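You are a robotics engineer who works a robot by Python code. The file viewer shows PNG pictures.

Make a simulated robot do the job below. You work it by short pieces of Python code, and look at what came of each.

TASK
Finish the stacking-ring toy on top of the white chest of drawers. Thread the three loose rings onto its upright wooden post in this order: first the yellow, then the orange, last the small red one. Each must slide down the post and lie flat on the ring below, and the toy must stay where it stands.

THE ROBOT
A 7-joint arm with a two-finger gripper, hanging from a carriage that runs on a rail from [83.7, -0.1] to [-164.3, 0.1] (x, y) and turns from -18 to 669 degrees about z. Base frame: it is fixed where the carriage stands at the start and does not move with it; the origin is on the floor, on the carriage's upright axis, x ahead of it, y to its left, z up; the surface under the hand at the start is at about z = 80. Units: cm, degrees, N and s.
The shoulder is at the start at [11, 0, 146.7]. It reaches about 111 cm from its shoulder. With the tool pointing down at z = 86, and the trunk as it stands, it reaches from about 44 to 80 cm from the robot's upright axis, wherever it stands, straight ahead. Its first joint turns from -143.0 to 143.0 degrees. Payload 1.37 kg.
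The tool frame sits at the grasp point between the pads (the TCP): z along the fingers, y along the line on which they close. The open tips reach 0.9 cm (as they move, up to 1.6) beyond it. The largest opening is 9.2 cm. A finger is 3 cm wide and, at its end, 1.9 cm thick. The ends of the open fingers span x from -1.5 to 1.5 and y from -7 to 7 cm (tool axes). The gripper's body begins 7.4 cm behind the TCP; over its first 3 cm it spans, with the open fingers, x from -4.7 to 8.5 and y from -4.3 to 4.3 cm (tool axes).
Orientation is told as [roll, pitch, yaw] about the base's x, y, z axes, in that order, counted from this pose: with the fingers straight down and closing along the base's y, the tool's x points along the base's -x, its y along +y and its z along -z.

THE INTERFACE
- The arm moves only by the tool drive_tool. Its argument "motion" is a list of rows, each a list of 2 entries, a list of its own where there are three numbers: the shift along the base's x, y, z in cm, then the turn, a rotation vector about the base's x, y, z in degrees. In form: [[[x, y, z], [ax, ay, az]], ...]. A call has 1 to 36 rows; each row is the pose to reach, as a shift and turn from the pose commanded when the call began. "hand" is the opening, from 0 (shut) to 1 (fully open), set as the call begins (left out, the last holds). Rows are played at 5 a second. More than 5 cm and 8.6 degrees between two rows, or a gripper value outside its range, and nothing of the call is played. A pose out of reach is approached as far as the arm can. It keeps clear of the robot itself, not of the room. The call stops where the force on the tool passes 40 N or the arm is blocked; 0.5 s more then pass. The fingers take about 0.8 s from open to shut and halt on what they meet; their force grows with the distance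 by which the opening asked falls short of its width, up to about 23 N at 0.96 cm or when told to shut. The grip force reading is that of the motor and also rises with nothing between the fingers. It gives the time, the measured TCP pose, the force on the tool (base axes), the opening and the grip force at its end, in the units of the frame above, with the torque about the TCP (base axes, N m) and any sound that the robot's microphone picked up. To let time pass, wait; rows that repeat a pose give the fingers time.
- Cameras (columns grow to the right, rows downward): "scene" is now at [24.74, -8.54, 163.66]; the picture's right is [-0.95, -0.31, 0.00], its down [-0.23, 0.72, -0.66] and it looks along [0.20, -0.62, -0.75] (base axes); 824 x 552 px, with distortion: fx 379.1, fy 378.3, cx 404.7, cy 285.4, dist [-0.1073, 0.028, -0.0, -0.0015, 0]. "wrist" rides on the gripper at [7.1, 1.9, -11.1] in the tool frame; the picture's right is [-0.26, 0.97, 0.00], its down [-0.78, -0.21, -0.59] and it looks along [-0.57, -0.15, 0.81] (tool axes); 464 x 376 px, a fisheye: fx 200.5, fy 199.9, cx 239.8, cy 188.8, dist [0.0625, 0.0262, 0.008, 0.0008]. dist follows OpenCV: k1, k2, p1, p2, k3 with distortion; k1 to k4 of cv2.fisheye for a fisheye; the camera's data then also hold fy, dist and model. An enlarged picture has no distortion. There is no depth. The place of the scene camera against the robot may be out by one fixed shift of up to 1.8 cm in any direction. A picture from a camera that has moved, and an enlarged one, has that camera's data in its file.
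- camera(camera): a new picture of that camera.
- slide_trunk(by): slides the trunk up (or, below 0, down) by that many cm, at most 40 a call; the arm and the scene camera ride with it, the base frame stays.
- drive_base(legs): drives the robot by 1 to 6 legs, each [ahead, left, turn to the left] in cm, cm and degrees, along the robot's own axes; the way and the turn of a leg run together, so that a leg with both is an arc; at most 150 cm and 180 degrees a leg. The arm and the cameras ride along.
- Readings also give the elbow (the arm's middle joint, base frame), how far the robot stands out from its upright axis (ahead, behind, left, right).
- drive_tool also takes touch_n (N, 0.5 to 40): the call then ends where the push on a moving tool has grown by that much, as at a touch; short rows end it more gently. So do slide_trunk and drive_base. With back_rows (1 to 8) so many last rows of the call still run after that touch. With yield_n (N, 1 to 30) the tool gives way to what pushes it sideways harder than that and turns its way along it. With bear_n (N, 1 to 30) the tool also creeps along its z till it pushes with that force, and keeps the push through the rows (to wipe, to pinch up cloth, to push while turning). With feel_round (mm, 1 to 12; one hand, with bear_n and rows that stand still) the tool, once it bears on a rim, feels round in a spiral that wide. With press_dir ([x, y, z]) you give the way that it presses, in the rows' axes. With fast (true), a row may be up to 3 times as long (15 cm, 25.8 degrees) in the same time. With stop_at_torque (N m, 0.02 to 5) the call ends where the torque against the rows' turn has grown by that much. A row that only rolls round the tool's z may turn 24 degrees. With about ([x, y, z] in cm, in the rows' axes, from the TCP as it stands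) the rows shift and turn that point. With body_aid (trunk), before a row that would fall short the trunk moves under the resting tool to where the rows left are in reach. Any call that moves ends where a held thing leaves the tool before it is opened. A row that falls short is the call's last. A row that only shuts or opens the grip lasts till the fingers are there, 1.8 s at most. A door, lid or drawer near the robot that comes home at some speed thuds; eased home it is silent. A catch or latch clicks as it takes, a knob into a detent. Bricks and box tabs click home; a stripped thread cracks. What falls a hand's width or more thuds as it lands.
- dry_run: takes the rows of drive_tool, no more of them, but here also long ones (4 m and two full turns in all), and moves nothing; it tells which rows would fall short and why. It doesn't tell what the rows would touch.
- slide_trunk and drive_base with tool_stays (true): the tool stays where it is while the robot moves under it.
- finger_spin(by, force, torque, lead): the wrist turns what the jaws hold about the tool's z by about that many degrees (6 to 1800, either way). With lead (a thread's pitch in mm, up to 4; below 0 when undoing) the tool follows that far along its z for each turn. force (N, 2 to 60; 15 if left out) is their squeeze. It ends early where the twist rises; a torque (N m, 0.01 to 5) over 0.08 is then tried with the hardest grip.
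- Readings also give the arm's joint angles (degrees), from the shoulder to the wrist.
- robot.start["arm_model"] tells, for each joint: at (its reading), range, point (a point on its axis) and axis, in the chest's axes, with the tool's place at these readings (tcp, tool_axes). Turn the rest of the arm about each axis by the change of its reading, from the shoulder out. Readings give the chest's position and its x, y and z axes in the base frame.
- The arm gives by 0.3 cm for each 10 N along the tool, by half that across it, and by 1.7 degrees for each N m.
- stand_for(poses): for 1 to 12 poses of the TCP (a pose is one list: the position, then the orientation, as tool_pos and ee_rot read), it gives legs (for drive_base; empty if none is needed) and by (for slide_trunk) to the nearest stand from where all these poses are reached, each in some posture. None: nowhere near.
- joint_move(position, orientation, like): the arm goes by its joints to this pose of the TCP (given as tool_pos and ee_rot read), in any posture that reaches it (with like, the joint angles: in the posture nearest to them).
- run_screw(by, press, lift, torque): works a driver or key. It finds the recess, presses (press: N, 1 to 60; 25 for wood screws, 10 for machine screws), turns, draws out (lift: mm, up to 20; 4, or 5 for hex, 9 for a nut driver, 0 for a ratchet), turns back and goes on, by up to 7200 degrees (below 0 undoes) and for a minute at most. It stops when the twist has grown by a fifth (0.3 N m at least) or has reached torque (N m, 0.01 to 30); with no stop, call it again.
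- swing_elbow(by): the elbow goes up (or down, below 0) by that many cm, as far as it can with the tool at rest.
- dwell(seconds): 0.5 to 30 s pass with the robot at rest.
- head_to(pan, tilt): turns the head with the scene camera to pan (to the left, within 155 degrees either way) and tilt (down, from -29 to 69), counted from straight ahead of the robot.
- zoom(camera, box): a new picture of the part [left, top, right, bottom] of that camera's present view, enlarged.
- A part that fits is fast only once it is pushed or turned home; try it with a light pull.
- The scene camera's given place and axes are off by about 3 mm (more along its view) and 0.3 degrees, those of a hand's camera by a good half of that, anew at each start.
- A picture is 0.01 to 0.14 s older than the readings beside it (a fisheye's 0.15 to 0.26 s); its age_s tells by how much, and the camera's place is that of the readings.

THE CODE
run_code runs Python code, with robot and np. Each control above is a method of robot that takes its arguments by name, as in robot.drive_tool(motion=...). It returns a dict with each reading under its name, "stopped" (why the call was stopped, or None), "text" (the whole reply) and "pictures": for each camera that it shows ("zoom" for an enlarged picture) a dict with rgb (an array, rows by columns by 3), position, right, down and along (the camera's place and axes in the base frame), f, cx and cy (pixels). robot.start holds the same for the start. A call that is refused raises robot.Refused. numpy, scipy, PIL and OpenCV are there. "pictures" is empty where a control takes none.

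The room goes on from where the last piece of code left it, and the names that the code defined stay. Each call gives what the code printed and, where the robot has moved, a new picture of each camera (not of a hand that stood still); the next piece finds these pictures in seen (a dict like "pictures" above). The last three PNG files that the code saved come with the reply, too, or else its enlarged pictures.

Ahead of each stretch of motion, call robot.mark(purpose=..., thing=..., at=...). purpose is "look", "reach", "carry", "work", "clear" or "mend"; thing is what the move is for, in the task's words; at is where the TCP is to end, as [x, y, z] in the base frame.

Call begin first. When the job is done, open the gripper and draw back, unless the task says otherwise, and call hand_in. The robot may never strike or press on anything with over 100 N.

Request:
begin()

```text
The code runs in /workdir/runs/start0.
t: 0.0
tool_pos: [-2.06, -65.72, 123.68]
ee_rot: [0.0, 0.0, -0.1]
contact_force: [-0.7, -1.1, -1.2]
ft_torque: [0.04, 0.01, 0.01]
grip_width: 9.15
grip_force: 0.0
joint angles: [66.8, 37.4, 21.4, 3.1, -17.0, -39.3, -115.7]
elbow: [7.84, -45.55, 145.68]
trunk travel left (down, up): [-29.9, 28.2]
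robot x, y, heading: [-0.04, 0.33, 0.1]
stands out: [33.6, 14.0, 10.3, 72.8]
chest position: [-0.05, 0.03, 138.18]
chest axes: [[1.0, 0.0, 0.0], [0.0, 1.0, 0.0], [0.0, 0.0, 1.0]]
head pan, tilt: [-72.2, 49.0]
at 0 s; pictures: scene, wrist
```

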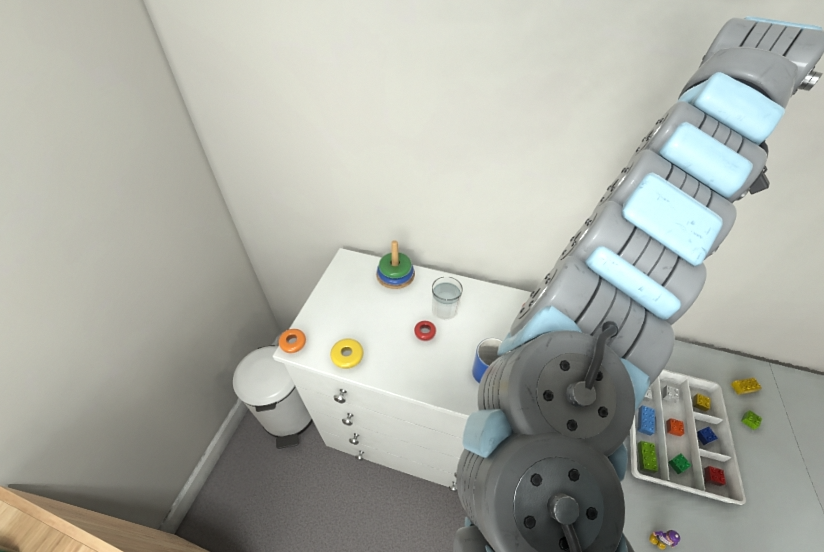

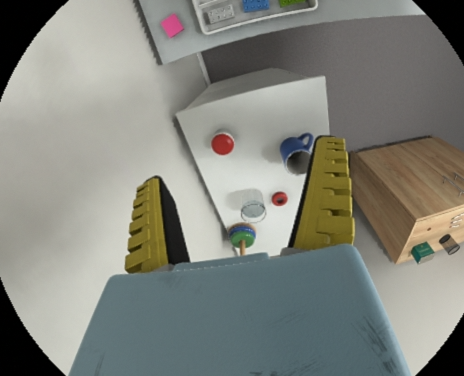

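```python
import pprint
print({k:v for k,v in robot.start.items() if k not in('pictures','text')})
for k,p in robot.start['pictures'].items():
    print(k,{a:b for a,b in p.items() if a!='rgb'})
z1=robot.zoom(camera='scene',box=[260,220,500,400])
z2=robot.zoom(camera='scene',box=[350,225,450,300])
z3=robot.zoom(camera='scene',box=[265,305,375,385])
for z in (z1,z2,z3):
    print(z['text']); print({a:b for a,b in z['pictures']['zoom'].items() if a!='rgb'}, z['pictures']['zoom']['rgb'].shape)
```

```text
{'stopped': None, 't': 0.0, 'tool_pos': [-2.06, -65.72, 123.68], 'ee_rot': [0.0, 0.0, -0.1], 'contact_force': [-0.7, -1.1, -1.2], 'ft_torque': [0.04, 0.01, 0.01], 'grip_width': 9.15, 'grip_force': 0.0, 'joint angles': [66.8, 37.4, 21.4, 3.1, -17.0, -39.3, -115.7], 'elbow': [7.84, -45.55, 145.68], 'trunk travel left (down, up)': [-29.9, 28.2], 'robot x, y, heading': [-0.04, 0.33, 0.1], 'stands out': [33.6, 14.0, 10.3, 72.8], 'chest position': [-0.05, 0.03, 138.18], 'chest axes': [[1.0, 0.0, 0.0], [0.0, 1.0, 0.0], [0.0, 0.0, 1.0]], 'head pan, tilt': [-72.2, 49.0], 'arm_model': {'at': [66.77, 37.43, 21.45, 3.08, -17.01, -39.32, -115.66], 'range': [[-141.0, 141.0], [-24.0, 37.0], [-36.0, 36.0], [-17.0, 37.0], [-164.0, 164.0], [-39.0, 39.0], [-172.0, 172.0]], 'point': [[11.0, 0.0, 8.5], [15.23, -9.86, -7.19], [17.74, -22.03, -2.2], [7.69, -45.45, 7.38], [5.09, -50.88, 10.58], [-2.0, -65.65, 6.82], [-2.0, -65.65, 0.82]], 'axis': [[0.0, 0.0, -1.0], [-2.7569, -1.1831, 0.0], [0.2993, -0.6975, -1.8504], [-3.6863, 1.1591, -1.0332], [-0.3819, -0.7963, 0.4692], [-2.705, 1.2973, 0.0], [-0.0001, -0.0001, -1.0]], 'slides': [False, False, False, False, False, False, False], 'tcp': [-2.0, -65.66, -14.48], 'tool_axes': [[-1.0, -0.0006, 0.0001], [-0.0006, 1.0, -0.0001], [-0.0001, -0.0001, -1.0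]]}}
scene {'position': array([ 24.74,  -8.54, 163.66]), 'right': array([-0.9522, -0.3054,  0.    ]), 'down': array([-0.2305,  0.7186, -0.6561]), 'along': array([ 0.2004, -0.6247, -0.7547]), 'f': 379.1, 'cx': 404.7, 'cy': 285.4, 'fy': 378.3, 'dist': array([-0.1073,  0.028 , -0.    , -0.0015,  0.    ]), 'model': 'radial', 'age_s': 0.04}
wrist {'position': array([ -9.13, -63.53, 134.76]), 'right': array([ 2.612e-01,  9.653e-01, -6.000e-04]), 'down': array([ 0.781 , -0.2109,  0.5878]), 'along': array([ 0.5673, -0.154 , -0.809 ]), 'f': 200.5, 'cx': 239.8, 'cy': 188.8, 'fy': 199.9, 'dist': array([0.0625, 0.0262, 0.008 , 0.0008]), 'model': 'fisheye', 'age_s': 0.21}
2.98 times; it has an f, cx and cy of its own
{'position': array([ 24.74,  -8.54, 163.66]), 'right': array([-0.9522, -0.3054,  0.    ]), 'down': array([-0.2305,  0.7186, -0.6561]), 'along': array([ 0.2004, -0.6247, -0.7547]), 'f': 1129.7, 'cx': 487.9, 'cy': 198.6, 'age_s': 0.04} (549, 824, 3)
7.28 times; it has an f, cx and cy of its own
{'position': array([ 24.74,  -8.54, 163.66]), 'right': array([-0.9522, -0.3054,  0.    ]), 'down': array([-0.2305,  0.7186, -0.6561]), 'along': array([ 0.2004, -0.6247, -0.7547]), 'f': 2759.0, 'cx': 446.0, 'cy': 442.8, 'age_s': 0.04} (549, 824, 3)
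6.68 times; it has an f, cx and cy of its own
{'position': array([ 24.74,  -8.54, 163.66]), 'right': array([-0.9522, -0.3054,  0.    ]), 'down': array([-0.2305,  0.7186, -0.6561]), 'along': array([ 0.2004, -0.6247, -0.7547]), 'f': 2532.5, 'cx': 987.3, 'cy': -131.6, 'age_s': 0.04} (549, 824, 3)
at 0 s; pictures: 002_zoom.png, 003_zoom.png, 004_zoom.png
```

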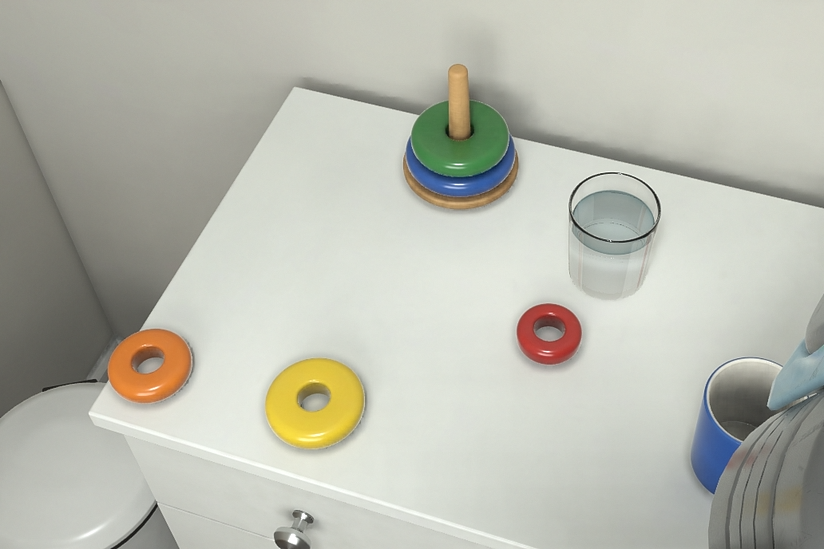

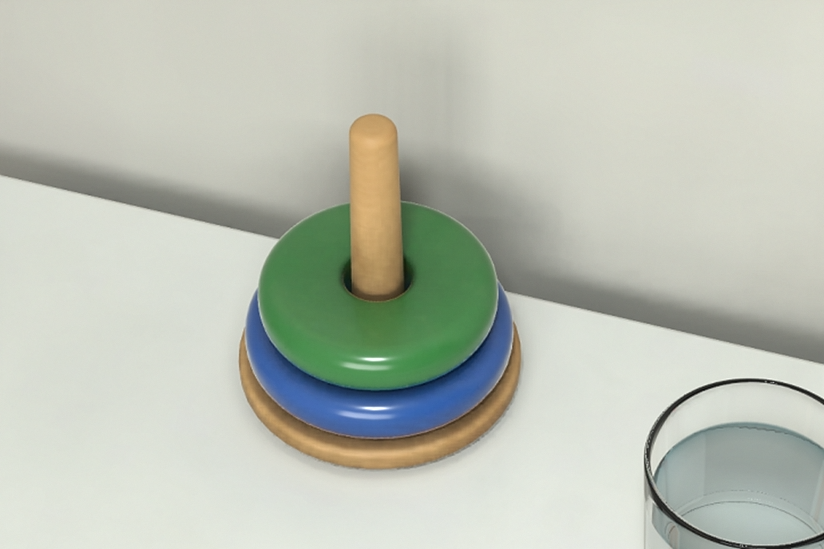

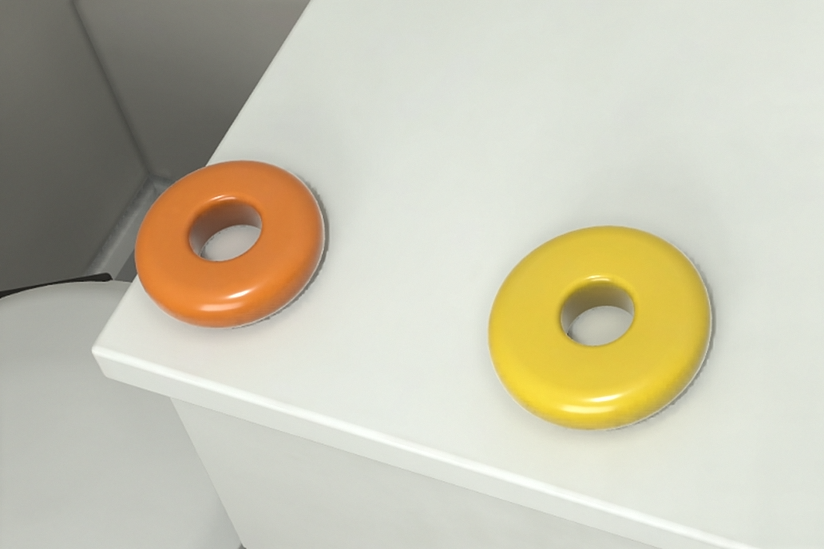

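```python
import cv2
from PIL import Image
def ray(p,u,v):
    m=p.get('model')
    fy=p.get('fy',p['f'])
    K=np.array([[p['f'],0,p['cx']],[0,fy,p['cy']],[0,0,1.]])
    pt=np.array([[[u,v]]],float)
    if m=='fisheye':
        x,y=cv2.fisheye.undistortPoints(pt,K,np.array(p['dist'],float))[0,0]
    elif m=='radial':
        x,y=cv2.undistortPointsIter(pt,K,np.array(p['dist'],float),None,None,(3,50,1e-8))[0,0]
    else:
        x,y=(u-p['cx'])/p['f'],(v-p['cy'])/fy
    d=x*np.array(p['right'])+y*np.array(p['down'])+np.array(p['along'])
    return np.array(p['position'],float),d/np.linalg.norm(d)
def onz(p,u,v,z):
    o,d=ray(p,u,v); return o+d*(z-o[2])/d[2]
def proj(p,P):
    P=np.atleast_2d(P).astype(float)-np.array(p['position'])
    c=np.stack([P@p['right'],P@p['down'],P@p['along']],1)
    fy=p.get('fy',p['f'])
    K=np.array([[p['f'],0,p['cx']],[0,fy,p['cy']],[0,0,1.]])
    m=p.get('model')
    if m=='fisheye':
        return cv2.fisheye.projectPoints(c[None],np.zeros(3),np.zeros(3),K,np.array(p['dist'],float))[0][0]
    d=np.array(p['dist'],float) if m=='radial' else np.zeros(5)
    return cv2.projectPoints(c,np.zeros(3),np.zeros(3),K,d)[0][:,0]
def tri(rs):
    A=np.zeros((3,3));b=np.zeros(3)
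    for o,d in rs:
        M=np.eye(3)-np.outer(d,d);A+=M;b+=M@o
    X=np.linalg.solve(A,b)
    return X,[float(np.linalg.norm(np.cross(X-o,d))) for o,d in rs]
np.set_printoptions(precision=2,suppress=True)
Z1,Z2,Z3=[z['pictures']['zoom'] for z in (z1,z2,z3)]
for n,uv,z in [('corner fl',(90,413),80),('corner bl',(295,87),80),('back',(823,207),80),('front',(480,548),80),('orange',(150,364),81.2),('yellow',(315,401),81.2),('red',(549,332),81),('toy',(461,167),81),('glass',(608,265),80),('mug',(740,460),80)]:
    print(n,onz(Z1,*uv,z))
w1=robot.zoom(camera='wrist',box=[200,170,310,260])
w2=robot.zoom(camera='wrist',box=[160,50,350,200])
W1=w1['pictures']['zoom'];W2=w2['pictures']['zoom']
for z in (w1,w2):
    print(z['text']); print({a:b for a,b in z['pictures']['zoom'].items() if a!='rgb'}, z['pictures']['zoom']['rgb'].shape)
```

```text
corner fl [ 71.56 -44.77  80.  ]
corner bl [ 71.52 -86.58  80.  ]
back [ 15.51 -86.73  80.  ]
front [ 36.6  -43.51  80.  ]
orange [ 68.5  -50.04  81.2 ]
yellow [ 53.56 -51.01  81.2 ]
red [ 36.83 -63.8   81.  ]
toy [ 50.51 -80.11  81.  ]
glass [ 33.77 -73.39  80.  ]
mug [ 18.7  -57.14  80.  ]
3.97 times; it has an f, cx and cy of its own
{'position': array([ -9.13, -63.53, 134.76]), 'right': array([ 0.26,  0.97, -0.  ]), 'down': array([ 0.78, -0.21,  0.59]), 'along': array([ 0.57, -0.15, -0.81]), 'f': 795.4, 'cx': 165.3, 'cy': 118.7, 'age_s': 0.21} (464, 464, 3)
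1.99 times; it has an f, cx and cy of its own
{'position': array([ -9.13, -63.53, 134.76]), 'right': array([ 0.26,  0.97, -0.  ]), 'down': array([ 0.78, -0.21,  0.59]), 'along': array([ 0.57, -0.15, -0.81]), 'f': 398.9, 'cx': 190.0, 'cy': 392.7, 'age_s': 0.21} (464, 464, 3)
at 0 s; pictures: 005_zoom.png, 006_zoom.png
```

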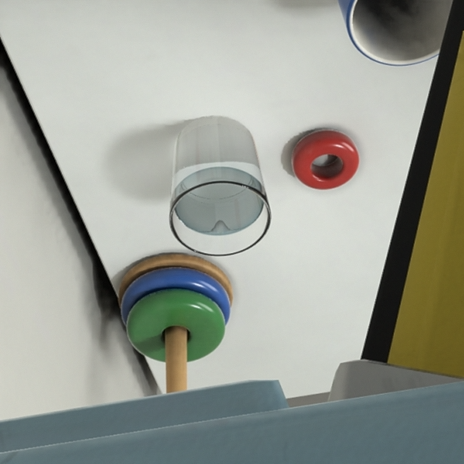

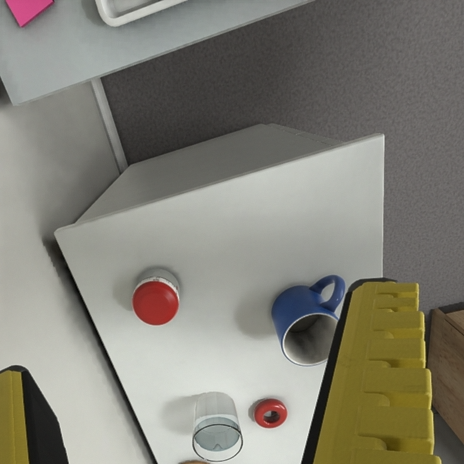

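```python
print('red',tri([ray(W1,326,159),ray(Z1,549,333.5)]))
print('green',tri([ray(W1,176,326),ray(Z2,378,295)]))
print('glass rim',tri([ray(W1,220,218),ray(Z1,615,207)]))
S=robot.start['pictures']['scene']
print('floor left wall',onz(S,160,530,0),onz(S,243,410,0),onz(Z3,150,178,8))
for n,uv in [('bl',(55,231)),('fr',(383,134)),('back',(150,450))]: print(n,onz(W2,*uv,80))
print('wall floor',onz(W2,122,168,8),onz(W2,92,80,8))
poses=[[53.5,-51,81.5,0,0,-90],[68.5,-50,81.5,0,0,-90],[36.8,-63.8,81.5,0,0,-90],[50.5,-80,99,0,0,-90],[50.5,-80,87,0,0,-90]]
print(robot.stand_for(poses=poses))
for p in poses: print(p,robot.stand_for(poses=[p])['text'])
```

```text
red (array([ 36.03, -61.97,  82.39]), [0.8030796643121999, 0.803079664312209])
green (array([ 49.91, -78.83,  85.53]), [0.7398561770081719, 0.7398561770081755])
glass rim (array([ 33.14, -70.98,  90.11]), [0.7690739382335464, 0.7690739382335601])
floor left wall [119.49   3.72   0.  ] [115.18 -49.89   0.  ] [115.54 -89.81   8.  ]
bl [ -0.64 -84.2   80.  ]
fr [ -0.52 -42.84  80.  ]
back [ 40.25 -84.78  80.  ]
wall floor [  0.08 -85.74   8.  ] [-20.02 -86.08   8.  ]
{'stopped': None, 'text': 'legs: [[30.08, -0.03, 0.0], [0.0, 0.0, -60.0]]\nby: -10.0', 'legs': [[30.08, -0.03, 0.0], [0.0, 0.0, -60.0]], 'by': -10.0, 'pictures': {}}
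[53.5, -51, 81.5, 0, 0, -90] legs: []
by: -20.0
[68.5, -50, 81.5, 0, 0, -90] legs: [[15.0, -0.01, 0.0]]
by: -20.0
[36.8, -63.8, 81.5, 0, 0, -90] legs: [[7.58, -0.01, 0.0]]
by: -20.0
[50.5, -80, 99, 0, 0, -90] legs: [[30.08, -0.03, 0.0], [0.0, 0.0, -60.0]]
by: -20.0
[50.5, -80, 87, 0, 0, -90] legs: [[37.58, -0.03, 0.0], [0.0, 0.0, -60.0]]
by: -20.0
at 0 s; pictures: scene, wrist
```

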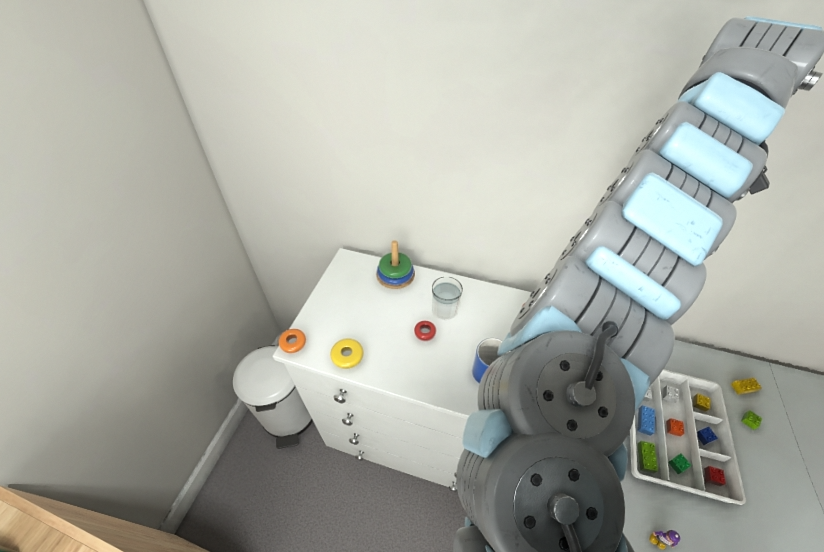

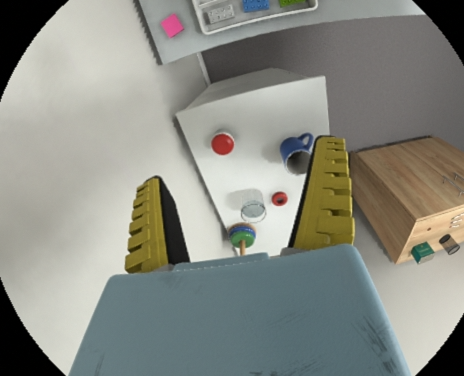

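```python
for r in (72,74,75,76,77,78,79,80):
    for z in (86,92,99):
        s=robot.stand_for(poses=[[11,-r,z,0,0,-90]])
        print(r,z,s.get('legs'),s.get('by'))
cur=np.array(robot.start['tool_pos'])
for r in (72,75,78):
    for z in (86,99):
        d=robot.dry_run(motion=[[list(np.array([11,-r,z])-cur),[0,0,-90]]])
        print(r,z,d['text'])
```

```text
72 86 [[0.0, 0.0, -15.0]] -20.0
72 92 [[0.0, 0.0, -15.0]] -20.0
72 99 [[0.0, 0.0, -15.0]] -10.0
74 86 [[0.0, 0.0, -30.0]] -20.0
74 92 [[0.0, 0.0, -15.0]] -20.0
74 99 [[0.0, 0.0, -15.0]] -20.0
75 86 [[0.0, 0.0, -30.0]] -20.0
75 92 [[0.0, 0.0, -30.0]] -20.0
75 99 [[0.0, 0.0, -30.0]] -10.0
76 86 [[0.0, 0.0, -30.0]] -20.0
76 92 [[0.0, 0.0, -30.0]] -20.0
76 99 [[0.0, 0.0, -30.0]] -20.0
77 86 [[0.0, 0.0, -30.0]] -20.0
77 92 [[0.0, 0.0, -30.0]] -20.0
77 99 [[0.0, 0.0, -30.0]] -20.0
78 86 [[0.0, 0.0, -60.0]] -20.0
78 92 [[0.0, 0.0, -30.0]] -20.0
78 99 [[0.0, 0.0, -30.0]] -10.0
79 86 [[0.0, 0.0, -60.0]] -20.0
79 92 [[0.0, 0.0, -60.0]] -20.0
79 99 [[0.0, 0.0, -60.0]] -10.0
80 86 [[0.0, 0.0, -60.0]] -20.0
80 92 [[0.0, 0.0, -60.0]] -20.0
80 99 [[0.0, 0.0, -60.0]] -20.0
72 86 would fall short: row 1 (row 1: the arm can't take that pose from this posture; short by 5.0 cm and 11.0 degrees; the last pose is in reach with the trunk moved by -10.0 cm; with body_aid the robot looks for a place from which the rows are in reach)
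72 99 every row is in reach
75 86 would fall short: row 1 (row 1: the arm can't take that pose from this posture; short by 11.9 cm and 27.0 degrees; no clear posture reaches the last pose from here; it does with the tool turned by [-15.0, 0.0, 0.0] degrees about the base axes; with body_aid the robot looks for a place from which the rows are in reach)
75 99 would fall short: row 1 (row 1: the arm can't take that pose from this posture; short by 6.2 cm and 18.0 degrees; no clear posture reaches the last pose from here; it does with the tool turned by [-11.0, -11.0, 0.0] degrees about the base axes; with body_aid the robot looks for a place from which the rows are in reach)
78 86 would fall short: row 1 (row 1: the arm can't take that pose from this posture; short by 17.7 cm and 38.0 degrees; no clear posture reaches the last pose from here; it does with the tool turned by [-30.0, 0.0, 0.0] degrees about the base axes; with body_aid the robot looks for a place from which the rows are in reach)
78 99 would fall short: row 1 (row 1: the arm can't take that pose from this posture; short by 12.5 cm and 37.0 degrees; no clear posture reaches the last pose from here; it does with the tool turned by [-15.0, 0.0, 0.0] degrees about the base axes; with body_aid the robot looks for a place from which the rows are in reach)
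at 0 s; pictures: scene, wrist
```

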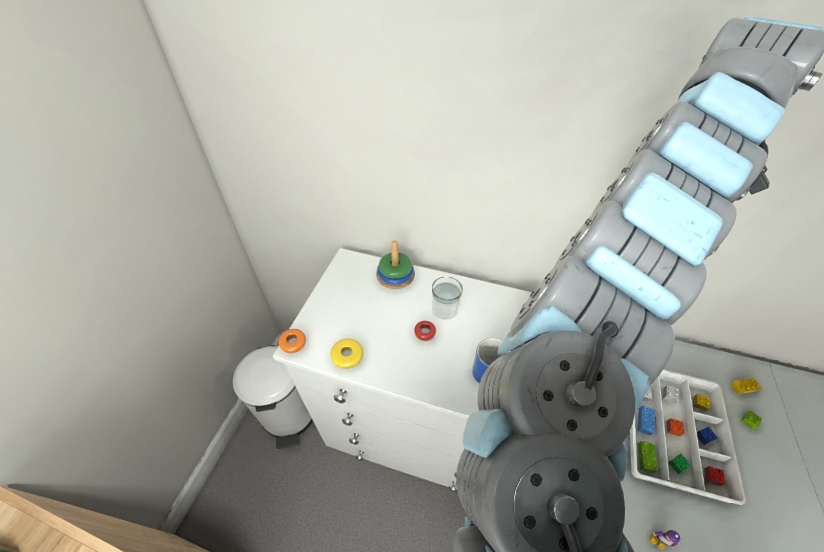

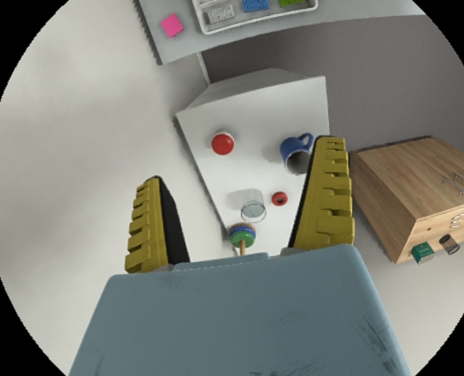

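```python
from scipy.spatial.transform import Rotation as Rot
R0=np.diag([-1.,1,-1])
def ori(tilt,az=0):
    # fingers lean toward -y by tilt, closing along x, camera on the robot's side; az turns all about z
    return Rot.from_euler('z',az,degrees=True)*Rot.from_euler('x',-tilt,degrees=True)*Rot.from_euler('z',-90,degrees=True)
def eul(R): return [float(a) for a in R.as_euler('xyz',degrees=True)]
for z in (80.5,81,81.5): print('base',onz(Z2,380,357,z))
for z in (84,85,86): print('green',onz(Z2,378,295,z), onz(Z2,378,274,z+1))
for z in (92,93,94,95): print('top',onz(Z2,373,131,z))
for t in (10,15,20,25):
    e=eul(ori(t))
    poses=[[53.5,-49.5,82]+e,[68.5,-48.5,82]+e,[36.8,-62,82]+e,[50.5,-78.6,99]+e,[50.5,-78.6,87]+e]
    print(t,np.round(e,1),robot.stand_for(poses=poses)['text'].replace('\n',' '))
    for z in (87,99):
        print('   ',z,robot.stand_for(poses=[[11,-78.6,z]+e])['text'].replace('\n',' '))
print(robot.stand_for(poses=[[11,80,90,0,0,90]])['text'])
```

```text
base [ 50.83 -80.99  80.5 ]
base [ 50.67 -80.56  81.  ]
base [ 50.51 -80.12  81.5 ]
green [ 50.89 -81.13  84.  ] [ 50.94 -81.32  85.  ]
green [ 50.56 -80.22  85.  ] [ 50.6  -80.39  86.  ]
green [ 50.23 -79.31  86.  ] [ 50.27 -79.47  87.  ]
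top [ 51.24 -82.02  92.  ]
top [ 50.87 -80.99  93.  ]
top [ 50.5  -79.97  94.  ]
top [ 50.13 -78.94  95.  ]
10 [ -0. -10. -90.] legs: [[37.58, -0.03, 0.0], [0.0, 0.0, -15.0]] by: -20.0
    87 legs: [[0.0, 0.0, -30.0]] by: -20.0
    99 legs: [[0.0, 0.0, -30.0]] by: -10.0
15 [ -0. -15. -90.] legs: [[30.08, -0.03, 0.0], [0.0, 0.0, -15.0]] by: -20.0
    87 legs: [[0.0, 0.0, -15.0]] by: -20.0
    99 legs: [[0.0, 0.0, -15.0]] by: -20.0
20 [ -0. -20. -90.] legs: [[22.58, -0.02, 0.0], [0.0, 0.0, -15.0]] by: -20.0
    87 legs: [[0.0, 0.0, -15.0]] by: -20.0
    99 legs: [] by: -20.0
25 [ -0. -25. -90.] legs: [[22.58, -0.02, 0.0]] by: -20.0
    87 legs: [] by: -20.0
    99 legs: [] by: -10.0
legs: [[0.0, 0.0, 60.0]]
by: -20.0
at 0 s; pictures: scene, wrist
```

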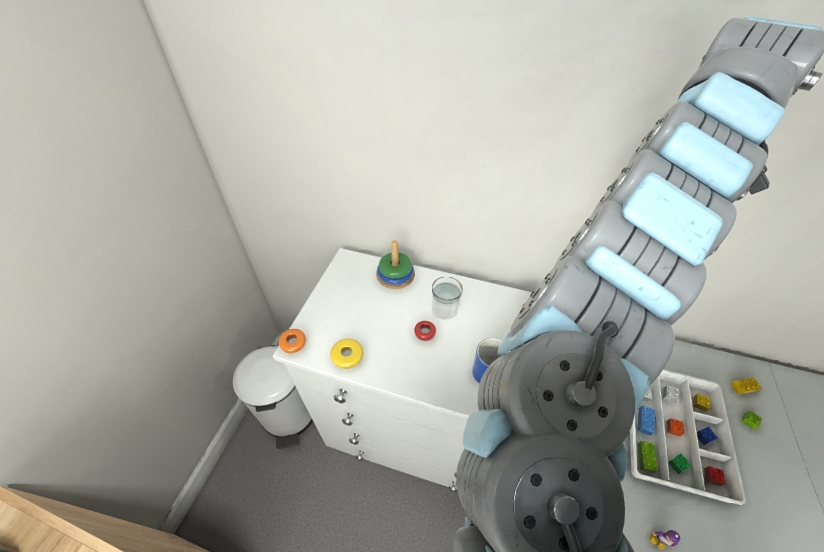

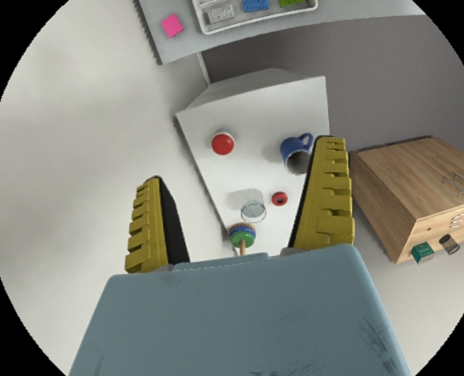

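```python
robot.mark(purpose='reach',thing='yellow ring',at=[21,-63,103.7])
r=robot.drive_base(legs=[[40,0,-15]]); print(r['text'])
if r['stopped'] is None and r['tool_pos'][0]>15:
    r=robot.slide_trunk(by=-20); print(r['text'])
```

```text
t: 2.6
tool_pos: [20.35, -62.92, 123.57]
ee_rot: [0.0, 0.0, -14.8]
contact_force: [0.3, -0.1, 0.2]
ft_torque: [0.0, 0.0, 0.0]
grip_width: 9.15
grip_force: 0.1
joint angles: [66.8, 37.4, 21.4, 3.1, -17.0, -39.3, -115.7]
elbow: [35.14, -45.75, 145.4]
trunk travel left (down, up): [-29.9, 28.2]
robot x, y, heading: [39.28, -0.44, -15.0]
stands out: [33.5, 14.0, 10.3, 72.7]
chest position: [39.22, 0.01, 138.17]
chest axes: [[0.9661, -0.2582, -0.0001], [0.2582, 0.9661, 0.0001], [0.0, -0.0001, 1.0]]
head pan, tilt: [-72.2, 49.0]
t: 5.8
tool_pos: [20.38, -62.96, 103.69]
ee_rot: [0.0, 0.0, -14.9]
contact_force: [-0.5, -0.6, -0.1]
ft_torque: [0.02, -0.02, -0.02]
grip_width: 9.15
grip_force: 0.0
joint angles: [66.7, 37.3, 21.5, 3.1, -16.8, -39.3, -115.7]
elbow: [35.16, -46.09, 125.78]
trunk travel left (down, up): [-9.9, 48.2]
robot x, y, heading: [39.33, -0.44, -15.0]
stands out: [33.5, 14.0, 10.3, 72.7]
chest position: [39.4, -0.06, 118.42]
chest axes: [[0.9661, -0.2583, 0.0], [0.2583, 0.9661, 0.0], [0.0, -0.0001, 1.0]]
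head pan, tilt: [-72.2, 49.0]
at 6 s; pictures: scene, wrist
```

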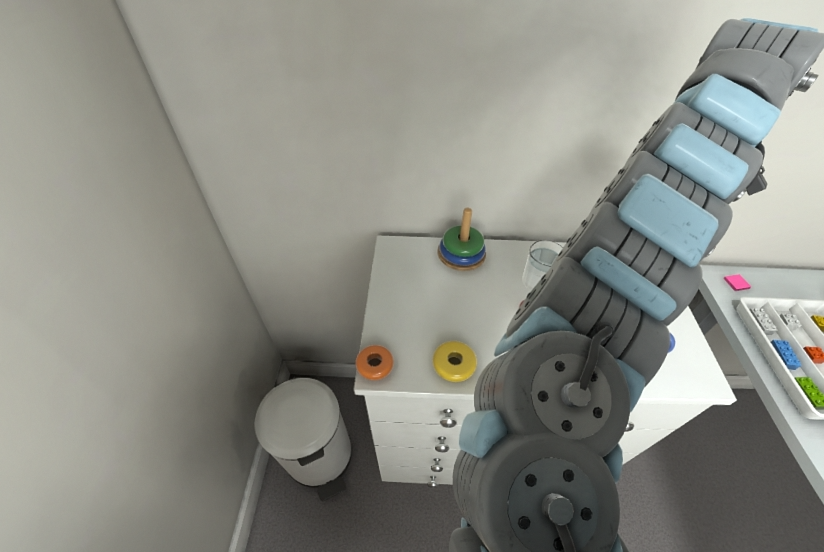

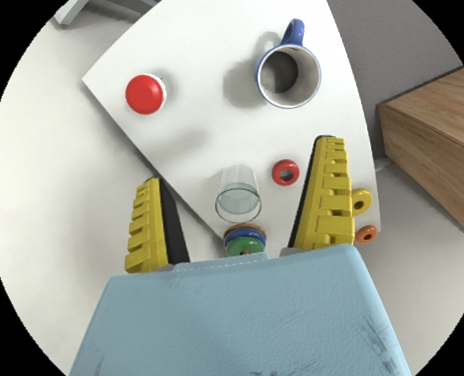

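```python
def zm(cam,box,name=None):
    p=robot.zoom(camera=cam,box=[int(b) for b in box])['pictures']['zoom']
    if name: Image.fromarray(p['rgb']).save(name+'.png')
    return p
SB=seen['scene'];WB=seen['wrist']
B1=zm('scene',[405,200,520,277]);B2=zm('scene',[350,320,485,410])
WB1=zm('wrist',[255,143,315,203]);WB2=zm('wrist',[215,210,275,270]);WB3=zm('wrist',[330,182,400,252])
Image.fromarray(B1['rgb']).save('b1.png');Image.fromarray(B2['rgb']).save('b2.png')
Image.fromarray(np.hstack([WB1['rgb'],WB2['rgb'],WB3['rgb']])).save('b3.png')
print({a:b for a,b in B1.items() if a!='rgb'})
```

```text
{'position': array([ 61.01, -14.69, 143.86]), 'right': array([-1.  , -0.05,  0.  ]), 'down': array([-0.04,  0.75, -0.66]), 'along': array([ 0.03, -0.66, -0.75]), 'f': 2650.4, 'cx': 0.9, 'cy': 608.2, 'age_s': 0.053}
at 6 s; pictures: b1.png, b2.png, b3.png
```

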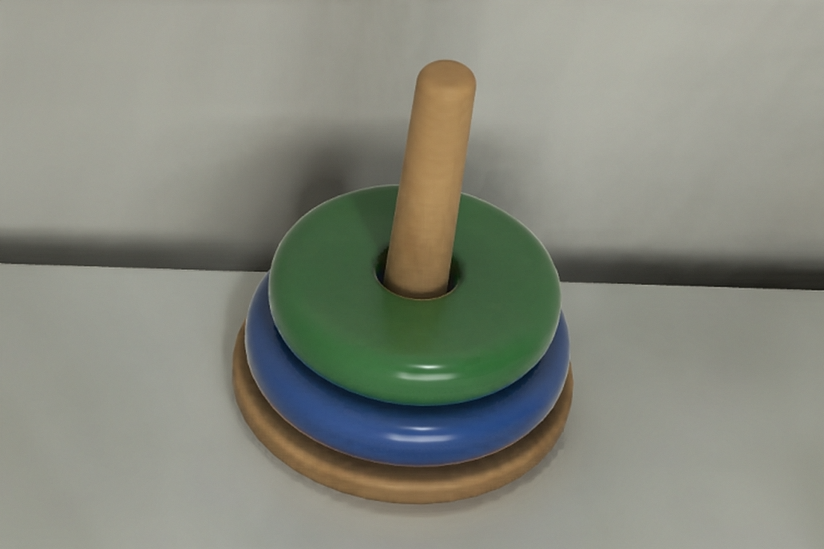

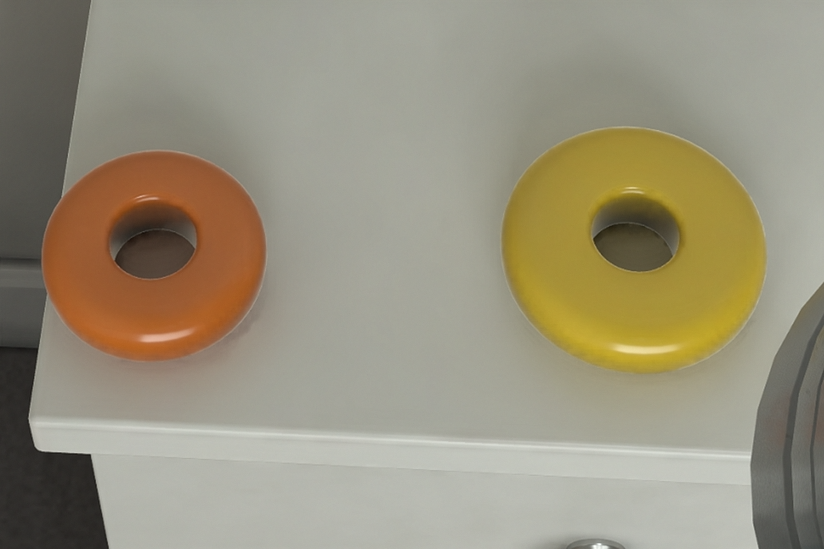

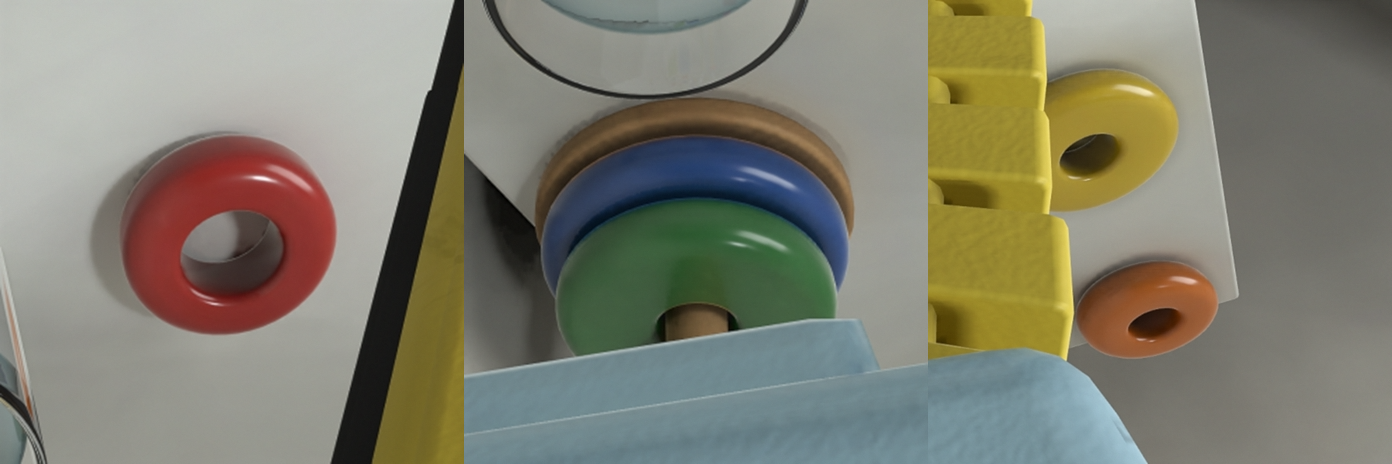

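```python
from scipy.optimize import least_squares
from scipy.spatial import ConvexHull
from scipy import ndimage as ndi
HUE={'yellow':(20,34),'orange':(6,17),'red':(-8,5),'green':(45,80),'blue':(100,125)}
def mask(p,col,near=None,smin=95):
    hsv=cv2.cvtColor(cv2.GaussianBlur(p['rgb'],(0,0),0.8),cv2.COLOR_RGB2HSV).astype(int)
    h=hsv[...,0];h=np.where(h>165,h-180,h)
    m=(h>=HUE[col][0])&(h<=HUE[col][1])&(hsv[...,1]>smin)&(hsv[...,2]>35)
    m=ndi.binary_opening(m,iterations=1)
    l,n=ndi.label(m)
    if near is None:
        k=1+np.argmax(ndi.sum(m,l,range(1,n+1)))
    else: k=l[int(near[1]),int(near[0])]
    return ndi.binary_fill_holes(l==k)
def contour(p,col,near=None,keep=None,smin=95):
    m=mask(p,col,near,smin)
    big=cv2.resize(m.astype(np.uint8),None,fx=3,fy=3,interpolation=cv2.INTER_NEAREST)
    c=max(cv2.findContours(big,cv2.RETR_EXTERNAL,cv2.CHAIN_APPROX_NONE)[0],key=len)[:,0].astype(float)
    c=(c-1)/3
    H,W=m.shape
    c=c[(c[:,0]>2)&(c[:,1]>2)&(c[:,0]<W-3)&(c[:,1]<H-3)]
    if keep is not None: c=c[keep(c[:,0],c[:,1])]
    return c[::max(1,len(c)//150)]
def ringpts(C,R,h,a=None,Rm=None):
    a=h if a is None else a
    t=np.linspace(0,2*np.pi,90,endpoint=False)[:,None];s=np.linspace(-np.pi/2,np.pi/2,25)[None]
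    r=R-a+a*np.cos(s)
    P=np.stack([r*np.cos(t),r*np.sin(t),h*np.sin(s)+0*t],-1).reshape(-1,3)
    if Rm is not None: P=P@Rm.T
    return P+np.array(C)
def sil(p,P,c):
    uv=proj(p,P);eq=ConvexHull(uv).equations
    return (c@eq[:,:2].T+eq[:,2]).max(1)
def shifted(p,d):
    q=dict(p);q['position']=np.array(p['position'])+d;return q
obs=[('yellow',Z3,'A',contour(Z3,'yellow')),('yellow',B2,'B',contour(B2,'yellow')),
('orange',Z3,'A',contour(Z3,'orange')),('orange',B2,'B',contour(B2,'orange')),
('orange',WB3,'w',contour(WB3,'orange',near=(220,285))),
('yellow',WB3,'w',contour(WB3,'yellow',near=(200,110),keep=lambda u,v:(u>135)&(v<212)&(v>60))),
('red',Z1,'A',contour(Z1,'red')),('red',W1,'w',contour(W1,'red')),('red',WB1,'w',contour(WB1,'red')),
('green',Z2,'A',contour(Z2,'green',smin=60,keep=lambda u,v:(u<335)|(u>420)|(v>340))),
('green',B1,'B',contour(B1,'green',smin=60,keep=lambda u,v:(u<365)|(u>475)|(v>350))),
('green',W1,'w',contour(W1,'green',smin=60,keep=lambda u,v:(u<155)|(u>197)|(v<305))),
('green',WB2,'w',contour(WB2,'green',smin=60,keep=lambda u,v:(v<310)&((u<170)|(u>300)|(v<240))))]
names=['yellow','orange','red','green']
x0=np.r_[[53.5,-49.5,81.2,4,1.1],[68.5,-48.5,81.2,3.4,1.1],[36.8,-62,81,2.8,1],[50.5,-78.6,85,4.6,1.2],[0,1.5,0],[0,1.5,0]]
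def res(x,split=False):
    out=[]
    for n,p,k,c in obs:
        i=names.index(n)*5
        q=p if k=='w' else shifted(p,x[20:23] if k=='A' else x[23:26])
        dist=np.linalg.norm(x[i:i+3]-q['position'])
        out.append(sil(q,ringpts(x[i:i+3],x[i+3],x[i+4]),c)/p['f']*dist)
    return out if split else np.concatenate(out)
s=least_squares(res,x0,loss='soft_l1',f_scale=0.05,diff_step=None)
print(s.x[:20].reshape(4,5),s.x[20:])
for o,rr in zip(obs,res(s.x,True)): print(o[0],o[2],round(float(rr.mean()),3),round(float(rr.std()),3))
```

```text
[[ 53.58 -48.79  80.95   4.12   1.21]
 [ 68.54 -47.79  81.     3.5    1.12]
 [ 36.81 -61.55  80.79   2.8    1.72]
 [ 50.79 -78.74  84.26   4.68   1.26]] [-0.05  2.25 -0.02  0.2   1.94 -0.3 ]
yellow A -0.006 0.025
yellow B 0.007 0.027
orange A 0.0 0.033
orange B 0.001 0.023
orange w 0.001 0.035
yellow w -0.001 0.028
red A -0.009 0.04
red w -0.037 0.104
red w 0.019 0.074
green A 0.032 0.035
green B 0.015 0.032
green w 0.004 0.151
green w -0.089 0.052
at 6 s; pictures: none, as the robot has not moved
```

```python
last=r
def pose(r): return np.array(r['tool_pos'],float),Rot.from_euler('xyz',r['ee_rot'],degrees=True)
def row(P,R,P0,R0_): return [[float(v) for v in np.array(P)-P0],[float(v) for v in (R*R0_.inv()).as_rotvec(degrees=True)]]
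P0,Q0=pose(last)
for t in (10,12,15):
    G=ori(t)
    way=[[53.6,-48.8,89],[53.6,-48.8,81.4],[53,-55,97],[50.7,-78.7,99],[50.7,-78.7,86.5],[50.7,-78.7,99],[68.5,-47.8,89],[68.5,-47.8,81.4],[50.7,-78.7,99],[50.7,-78.7,88],[50.7,-78.7,99],[36.8,-61.5,97],[36.8,-61.5,81.4],[50.7,-79.7,99],[50.7,-79.7,86]]
    print(t,robot.dry_run(motion=[row(w,G,P0,Q0) for w in way])['text'])
print('glass rim',tri([ray(W1,220,218),ray(shifted(Z1,s.x[20:23]),615,207),ray(WB,238,204)]))
print('rim pts',onz(WB,215,204,90),onz(WB,262,204,90))
print('mug',onz(WB,288,76,89),onz(WB,288,108,89))
```

```text
10 would fall short: row 1, 2, 3, 4, 7, 8, 9, 12, 13, 14 (row 1: joint 2, 3, 6 at its end (1 is at the shoulder); short by 30.4 cm and 59.0 degrees; another posture of the arm reaches the last pose; with body_aid the robot looks for a place from which the rows are in reach)
12 would fall short: row 1, 2, 3, 4, 7, 8, 9, 12, 13, 14 (row 1: joint 2, 3, 6 at its end (1 is at the shoulder); short by 30.6 cm and 60.0 degrees; another posture of the arm reaches the last pose; with body_aid the robot looks for a place from which the rows are in reach)
15 would fall short: row 1, 2, 3, 4, 7, 8, 9, 12, 13, 14 (row 1: joint 2, 3, 6 at its end (1 is at the shoulder); short by 30.9 cm and 60.0 degrees; another posture of the arm reaches the last pose; with body_aid the robot looks for a place from which the rows are in reach)
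glass rim (array([ 33.62, -70.72,  88.58]), [0.0899589230741713, 0.17061869960673723, 0.22535014275846216])
rim pts [ 30.43 -73.25  90.  ] [ 34.29 -66.59  90.  ]
mug [ 18.59 -54.91  89.  ] [ 22.31 -56.64  89.  ]
at 6 s; pictures: scene, wrist
```

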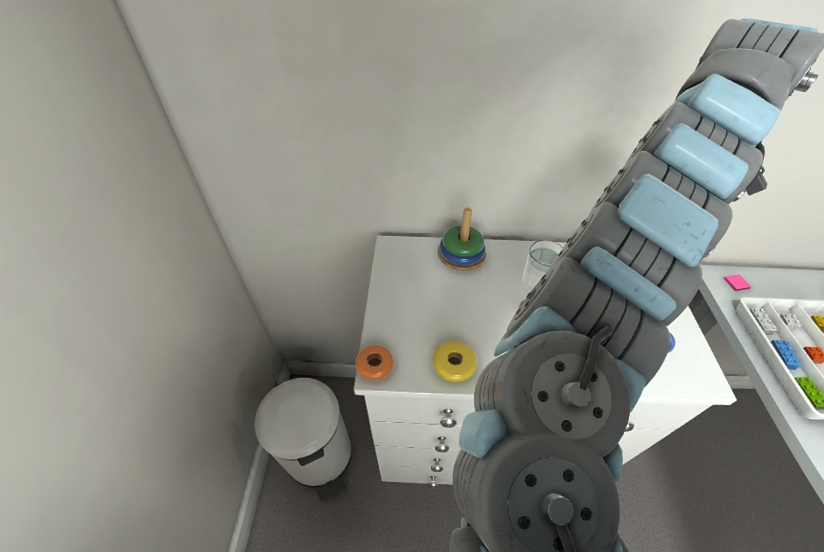

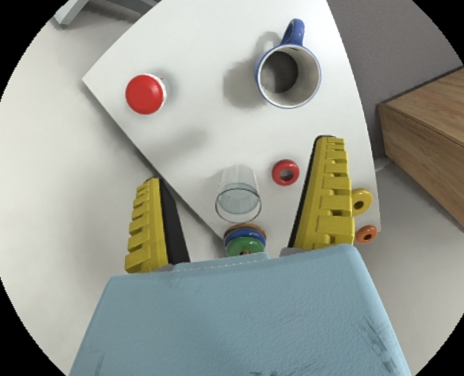

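```python
L=6.82
def rx(a): c,s_=np.cos(a),np.sin(a);return np.array([[1,0,0],[0,c,-s_],[0,s_,c]])
def ry(a): c,s_=np.cos(a),np.sin(a);return np.array([[c,0,s_],[0,1,0],[-s_,0,c]])
def rz(a): c,s_=np.cos(a),np.sin(a);return np.array([[c,-s_,0],[s_,c,0],[0,0,1]])
def fk(q,pts=False):
    q=np.radians(q);p=np.array([11.,0,0]);R=rz(-q[0]);ps=[p];dn=np.array([0,0,-1.])
    for i in range(3): R=R@ry(-q[1]);p=p+R@dn*L;ps.append(p)
    for i in range(2): R=R@rx(-q[2]);p=p+R@dn*L;ps.append(p)
    for i in range(4): R=R@ry(-q[3]);p=p+R@dn*L;ps.append(p)
    R=R@rz(-q[4]);p=p+R@dn*6.06;ps.append(p)
    for l in (L,L,6.0): R=R@ry(-q[5]);p=p+R@dn*l;ps.append(p)
    R=R@rz(-q[6]);p=p+R@dn*15.3;ps.append(p)
    return (p,R,np.array(ps)) if pts else (p,R)
am=robot.start['arm_model']
p,R,ps=fk(am['at'],True);print(p,am['tcp']);print(R@R0);print(ps)
lim=np.array(am['range'])
def ik(P,Q,chest,head,q0,w=0.02):
    Rc=rz(np.radians(head));Pl=Rc.T@(np.array(P)-chest);Rl=Rc.T@Q.as_matrix()
    mid=lim.mean(1);half=(lim[:,1]-lim[:,0])/2
    def f(q):
        p,R=fk(q)
        return np.r_[p-Pl,Rot.from_matrix(R@Rl.T).as_rotvec(degrees=True)*0.4,w*((q-mid)/half)**4]
    s_=least_squares(f,np.clip(q0,lim[:,0]+.01,lim[:,1]-.01),bounds=(lim[:,0],lim[:,1]),max_nfev=80)
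    return s_.x,np.linalg.norm(s_.fun[:6])
chest=np.array(last['chest position'])
for dz in (0,5,10):
    print('trunk',dz)
    for w in [[53.6,-48.8,89],[53.6,-48.8,81.4],[53,-60,95],[50.7,-78.7,97],[50.7,-78.7,86.5],[68.5,-47.8,89],[68.5,-47.8,81.4],[36.8,-61.5,93],[36.8,-61.5,81.4]]:
        q,e=ik(w,ori(15),chest+[0,0,dz],-15,np.array([75,30,0,-8,0,-15,0.]))
        print(w,np.round(q),round(e,2))
```

```text
[ -1.99 -65.65 -14.51] [-2.0, -65.66, -14.48]
[[-1. -0. -0.]
 [-0.  1.  0.]
 [ 0.  0. -1.]]
[[ 11.     0.     0.  ]
 [ 12.63  -3.81  -5.42]
 [ 15.23  -9.86  -7.2 ]
 [ 17.72 -15.66  -4.61]
 [ 17.75 -22.04  -2.2 ]
 [ 15.3  -28.12  -0.31]
 [ 12.81 -34.06   1.92]
 [ 10.27 -39.85   4.48]
 [  7.69 -45.47   7.37]
 [  5.09 -50.9   10.57]
 [  2.78 -55.73  13.41]
 [ -0.12 -61.75  12.06]
 [ -1.98 -65.65   6.79]
 [ -1.99 -65.65   0.79]
 [ -1.99 -65.65 -14.51]]
trunk 0
[53.6, -48.8, 89] [127.  34. -36.   3.  19. -39.  25.] 15.71
[53.6, -48.8, 81.4] [121.  37. -36.  -6.  24. -29.  19.] 15.39
[53, -60, 95] [128.  33. -36.   6.  11. -39.  23.] 7.65
[50.7, -78.7, 97] [103.  32. -19.   6.   1. -34.  11.] 0.0
[50.7, -78.7, 86.5] [107.  29. -22.   4.  -4. -30.  12.] 0.0
[68.5, -47.8, 89] [105.  37. -36.   0.  19. -37.  45.] 13.81
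[68.5, -47.8, 81.4] [ 99.  37. -36.  -6.  18. -29.  43.] 13.44
[36.8, -61.5, 93] [ 35.  30.  36.   7.   3. -39. -31.] 5.96
[36.8, -61.5, 81.4] [ 39.  37.  36.  -5. -16. -25. -31.] 6.27
trunk 5
[53.6, -48.8, 89] [122.  37. -36.  -4.  24. -32.  21.] 15.7
[53.6, -48.8, 81.4] [116.  37. -36. -10.  25. -24.  16.] 14.28
[53, -60, 95] [126.  29. -36.   7.  -3. -39.  20.] 8.21
[50.7, -78.7, 97] [105.  30. -21.   5.  -3. -33.  11.] 0.0
[50.7, -78.7, 86.5] [106.  29. -21.   3.  -6. -27.  12.] 0.0
[68.5, -47.8, 89] [101.  37. -36.  -4.  18. -32.  43.] 13.74
[68.5, -47.8, 81.4] [ 95.  37. -36. -10.  18. -24.  43.] 12.36
[36.8, -61.5, 93] [ 35.  37.  36.  -1. -16. -30. -32.] 6.61
[36.8, -61.5, 81.4] [ 42.  37.  36.  -8. -17. -20. -30.] 5.35
trunk 10
[53.6, -48.8, 89] [119.  37. -36.  -8.  24. -27.  18.] 14.94
[53.6, -48.8, 81.4] [111.  37. -36. -15.  29. -16.  13.] 12.39
[53, -60, 95] [125.  37. -36.  -3.  20. -29.  20.] 8.55
[50.7, -78.7, 97] [107.  29. -22.   4.  -4. -30.  12.] 0.0
[50.7, -78.7, 86.5] [ 95.  33. -15.  -7.   2. -19.   9.] 0.0
[68.5, -47.8, 89] [ 97.  37. -36.  -8.  18. -27.  43.] 13.01
[68.5, -47.8, 81.4] [ 90.  37. -36. -14.  19. -17.  43.] 10.54
[36.8, -61.5, 93] [ 38.  37.  36.  -4. -16. -26. -31.] 6.44
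[36.8, -61.5, 81.4] [ 45.  37.  36. -12. -18. -15. -30.] 3.8
at 6 s; pictures: none, as the robot has not moved
```

```python
seeds=[np.array(a,float) for a in ([75,30,0,-8,0,-15,0],[75,10,0,22,0,-34,0],[45,20,25,15,-10,-35,-30],[40,30,30,-12,-20,-5,-30],[75,-5,5,33,0,-35,0])]
def ikg(P,Q,ch,head=-15):
    best=None
    for q0 in seeds:
        q,e=ik(P,Q,ch,head,q0)
        if best is None or e<best[1]-0.02: best=(q,e)
        if e<0.05: break
    return best
import time;t0=time.time()
for dz in (-9,0,10,20,30):
    print('trunk',dz)
    for w in [[53.6,-48.8,89],[53.6,-48.8,81.4],[53,-60,95],[50.7,-78.7,97],[50.7,-78.7,86.5],[68.5,-47.8,81.4],[36.8,-61.5,81.4]]:
        q,e=ikg(w,ori(15),chest+[0,0,dz])
        print(w,np.round(q),round(e,2))
print(time.time()-t0)
```

```text
trunk -9
[53.6, -48.8, 89] [  61.   19.  -36.   35. -116.  -39.  -52.] 3.22
[53.6, -48.8, 81.4] [  65.   15.  -36.   35. -106.  -39.  -50.] 1.19
[53, -60, 95] [ 10.  37.  36.   8. -27. -39. -21.] 5.8
[50.7, -78.7, 97] [ 91.  34. -11.   6.   4. -37.   7.] 0.0
[50.7, -78.7, 86.5] [103.  31. -20.   6.  -0. -34.  11.] 0.0
[68.5, -47.8, 81.4] [  51.   15.  -36.   32. -102.  -39.  -25.] 1.01
[36.8, -61.5, 81.4] [ 68.  15.  36.  24.  75. -39.  14.] 2.14
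trunk 0
[53.6, -48.8, 89] [  65.   14.  -36.   35. -104.  -39.  -49.] 0.83
[53.6, -48.8, 81.4] [ 67.  10. -33.  35. -89. -39. -45.] 0.0
[53, -60, 95] [ 81.  16. -36.  28. -85. -39. -33.] 4.16
[50.7, -78.7, 97] [103.  32. -19.   6.   1. -34.  11.] 0.0
[50.7, -78.7, 86.5] [107.  29. -22.   4.  -4. -30.  12.] 0.0
[68.5, -47.8, 81.4] [ 51.  10. -32.  32. -86. -39. -21.] 0.0
[36.8, -61.5, 81.4] [ 69.  13.  30.  24.  62. -39.  11.] 0.0
trunk 10
[53.6, -48.8, 89] [ 67.   9. -32.  35. -84. -39. -43.] 0.0
[53.6, -48.8, 81.4] [ 71.   5. -30.  33. -69. -36. -37.] 0.0
[53, -60, 95] [ 90.  13. -36.  26. -75. -39. -28.] 0.46
[50.7, -78.7, 97] [107.  29. -22.   4.  -4. -30.  12.] 0.0
[50.7, -78.7, 86.5] [ 95.  33. -15.  -7.   2. -19.   9.] 0.0
[68.5, -47.8, 81.4] [ 55.   6. -29.  31. -70. -36. -13.] 0.0
[36.8, -61.5, 81.4] [ 72.  10.  23.  24.  46. -36.   6.] 0.0
trunk 20
[53.6, -48.8, 89] [ 73.   4. -30.  33. -64. -36. -35.] 0.0
[53.6, -48.8, 81.4] [ 75.   1. -18.  31. -37. -36. -20.] 0.0
[53, -60, 95] [ 88.  10. -29.  26. -59. -37. -24.] 0.0
[50.7, -78.7, 97] [100.  32. -18.  -5.   1. -21.  11.] 0.0
[50.7, -78.7, 86.5] [ 67.  26.   5.  -1.   3. -20.  -3.] 0.0
[68.5, -47.8, 81.4] [ 58.   3. -19.  29. -44. -34.   0.] 0.0
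[36.8, -61.5, 81.4] [ 48.  34.  35. -16.  -6.  -7. -38.] 0.0
trunk 30
[53.6, -48.8, 89] [ 74.   1. -13.  30. -27. -35. -14.] 0.0
[53.6, -48.8, 81.4] [ 75.   1.  -7.  27. -13. -31.  -4.] 0.0
[53, -60, 95] [ 80.   8. -12.  26. -25. -37. -10.] 0.0
[50.7, -78.7, 97] [ 65.  27.   7.  -1.   3. -20.  -4.] 0.0
[50.7, -78.7, 86.5] [ 74.  23.  -0.  -0.  -0. -16.   1.] 2.8
[68.5, -47.8, 81.4] [ 55.   2.  -8.  25. -20. -31.  16.] 0.0
[36.8, -61.5, 81.4] [ 66.  28.  17. -15.  34.  -5. -56.] 0.0
2.888904571533203
at 6 s; pictures: none, as the robot has not moved
```

```python
def route(dz,t,azY=0,azO=0,azR=0):
    G=ori(t);GY=ori(t,azY);GO=ori(t,azO);GR=ori(t,azR)
    way=[([20.4,-63,103.7],Q0),([45,-58,93],GY),([53.6,-48.8,88],GY),([53.6,-48.8,81.4],GY),([53,-52,86],GY),([52,-63,90],G),([51,-71,97],G),([50.7,-78.7,98],G),([50.7,-78.7,87],G),([50.7,-78.7,98],G),([56,-66,93],G),
         ([68.5,-47.8,88],GO),([68.5,-47.8,81.4],GO),([66,-51,86],GO),([58,-65,91],G),([54,-72,97],G),([50.7,-78.7,98],G),([50.7,-78.7,89],G),([50.7,-78.7,98],G),([42,-64,95],GR),([36.8,-60,90],GR),([36.8,-61.5,81.4],GR),([39,-61.5,90],GR),([47,-72,97],G),([50.7,-78.7,98],G),([50.7,-78.7,91],G)]
    return robot.dry_run(motion=[row(np.array(w)-[0,0,dz],g,P0,Q0) for w,g in way])['text']
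for t in (15,20):
    for dz in (10,15,20,25):
        try: print(t,dz,route(dz,t))
        except Exception as e: print(e)
```

```text
15 10 would fall short: row 2, 3, 4, 5, 6, 7 (row 2: joint 3, 6 at its end (1 is at the shoulder); short by 21.2 cm and 59.0 degrees; another posture of the arm reaches the last pose; with body_aid the robot looks for a place from which the rows are in reach)
15 15 would fall short: row 2, 3, 4, 5, 6, 7 (row 2: joint 3, 6 at its end (1 is at the shoulder); short by 21.2 cm and 60.0 degrees; another posture of the arm reaches the last pose; with body_aid the robot looks for a place from which the rows are in reach)
15 20 would fall short: row 2, 3, 4, 5, 6, 7 (row 2: joint 2, 3 at its end (1 is at the shoulder); short by 21.1 cm and 59.0 degrees; another posture of the arm reaches the last pose; with body_aid the robot looks for a place from which the rows are in reach)
15 25 would fall short: row 2, 3, 4, 5, 6, 7, 9, 18 (row 2: joint 2, 3 at its end (1 is at the shoulder); short by 19.2 cm and 54.0 degrees; another posture of the arm reaches the last pose; with body_aid the robot looks for a place from which the rows are in reach)
20 10 would fall short: row 2, 3, 4, 5, 6, 7, 8 (row 2: joint 3, 6 at its end (1 is at the shoulder); short by 21.4 cm and 61.0 degrees; another posture of the arm reaches the last pose; with body_aid the robot looks for a place from which the rows are in reach)
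20 15 would fall short: row 2, 3, 4, 5, 6, 7 (row 2: joint 3, 6 at its end (1 is at the shoulder); short by 21.7 cm and 61.0 degrees; another posture of the arm reaches the last pose; with body_aid the robot looks for a place from which the rows are in reach)
20 20 would fall short: row 2, 3, 4, 5, 6, 7, 8, 11, 12, 13, 14, 15, 16, 20, 21, 22, 23, 24 (row 2: joint 2, 3 at its end (1 is at the shoulder); short by 21.8 cm and 61.0 degrees; another posture of the arm reaches the last pose; with body_aid the robot looks for a place from which the rows are in reach)
20 25 would fall short: row 2, 3, 4, 5, 6, 7, 11, 12, 13, 14, 15, 16, 20, 21, 22, 23, 24 (row 2: joint 2, 3 at its end (1 is at the shoulder); short by 19.9 cm and 57.0 degrees; another posture of the arm reaches the last pose; with body_aid the robot looks for a place from which the rows are in reach)
at 6 s; pictures: scene, wrist
```

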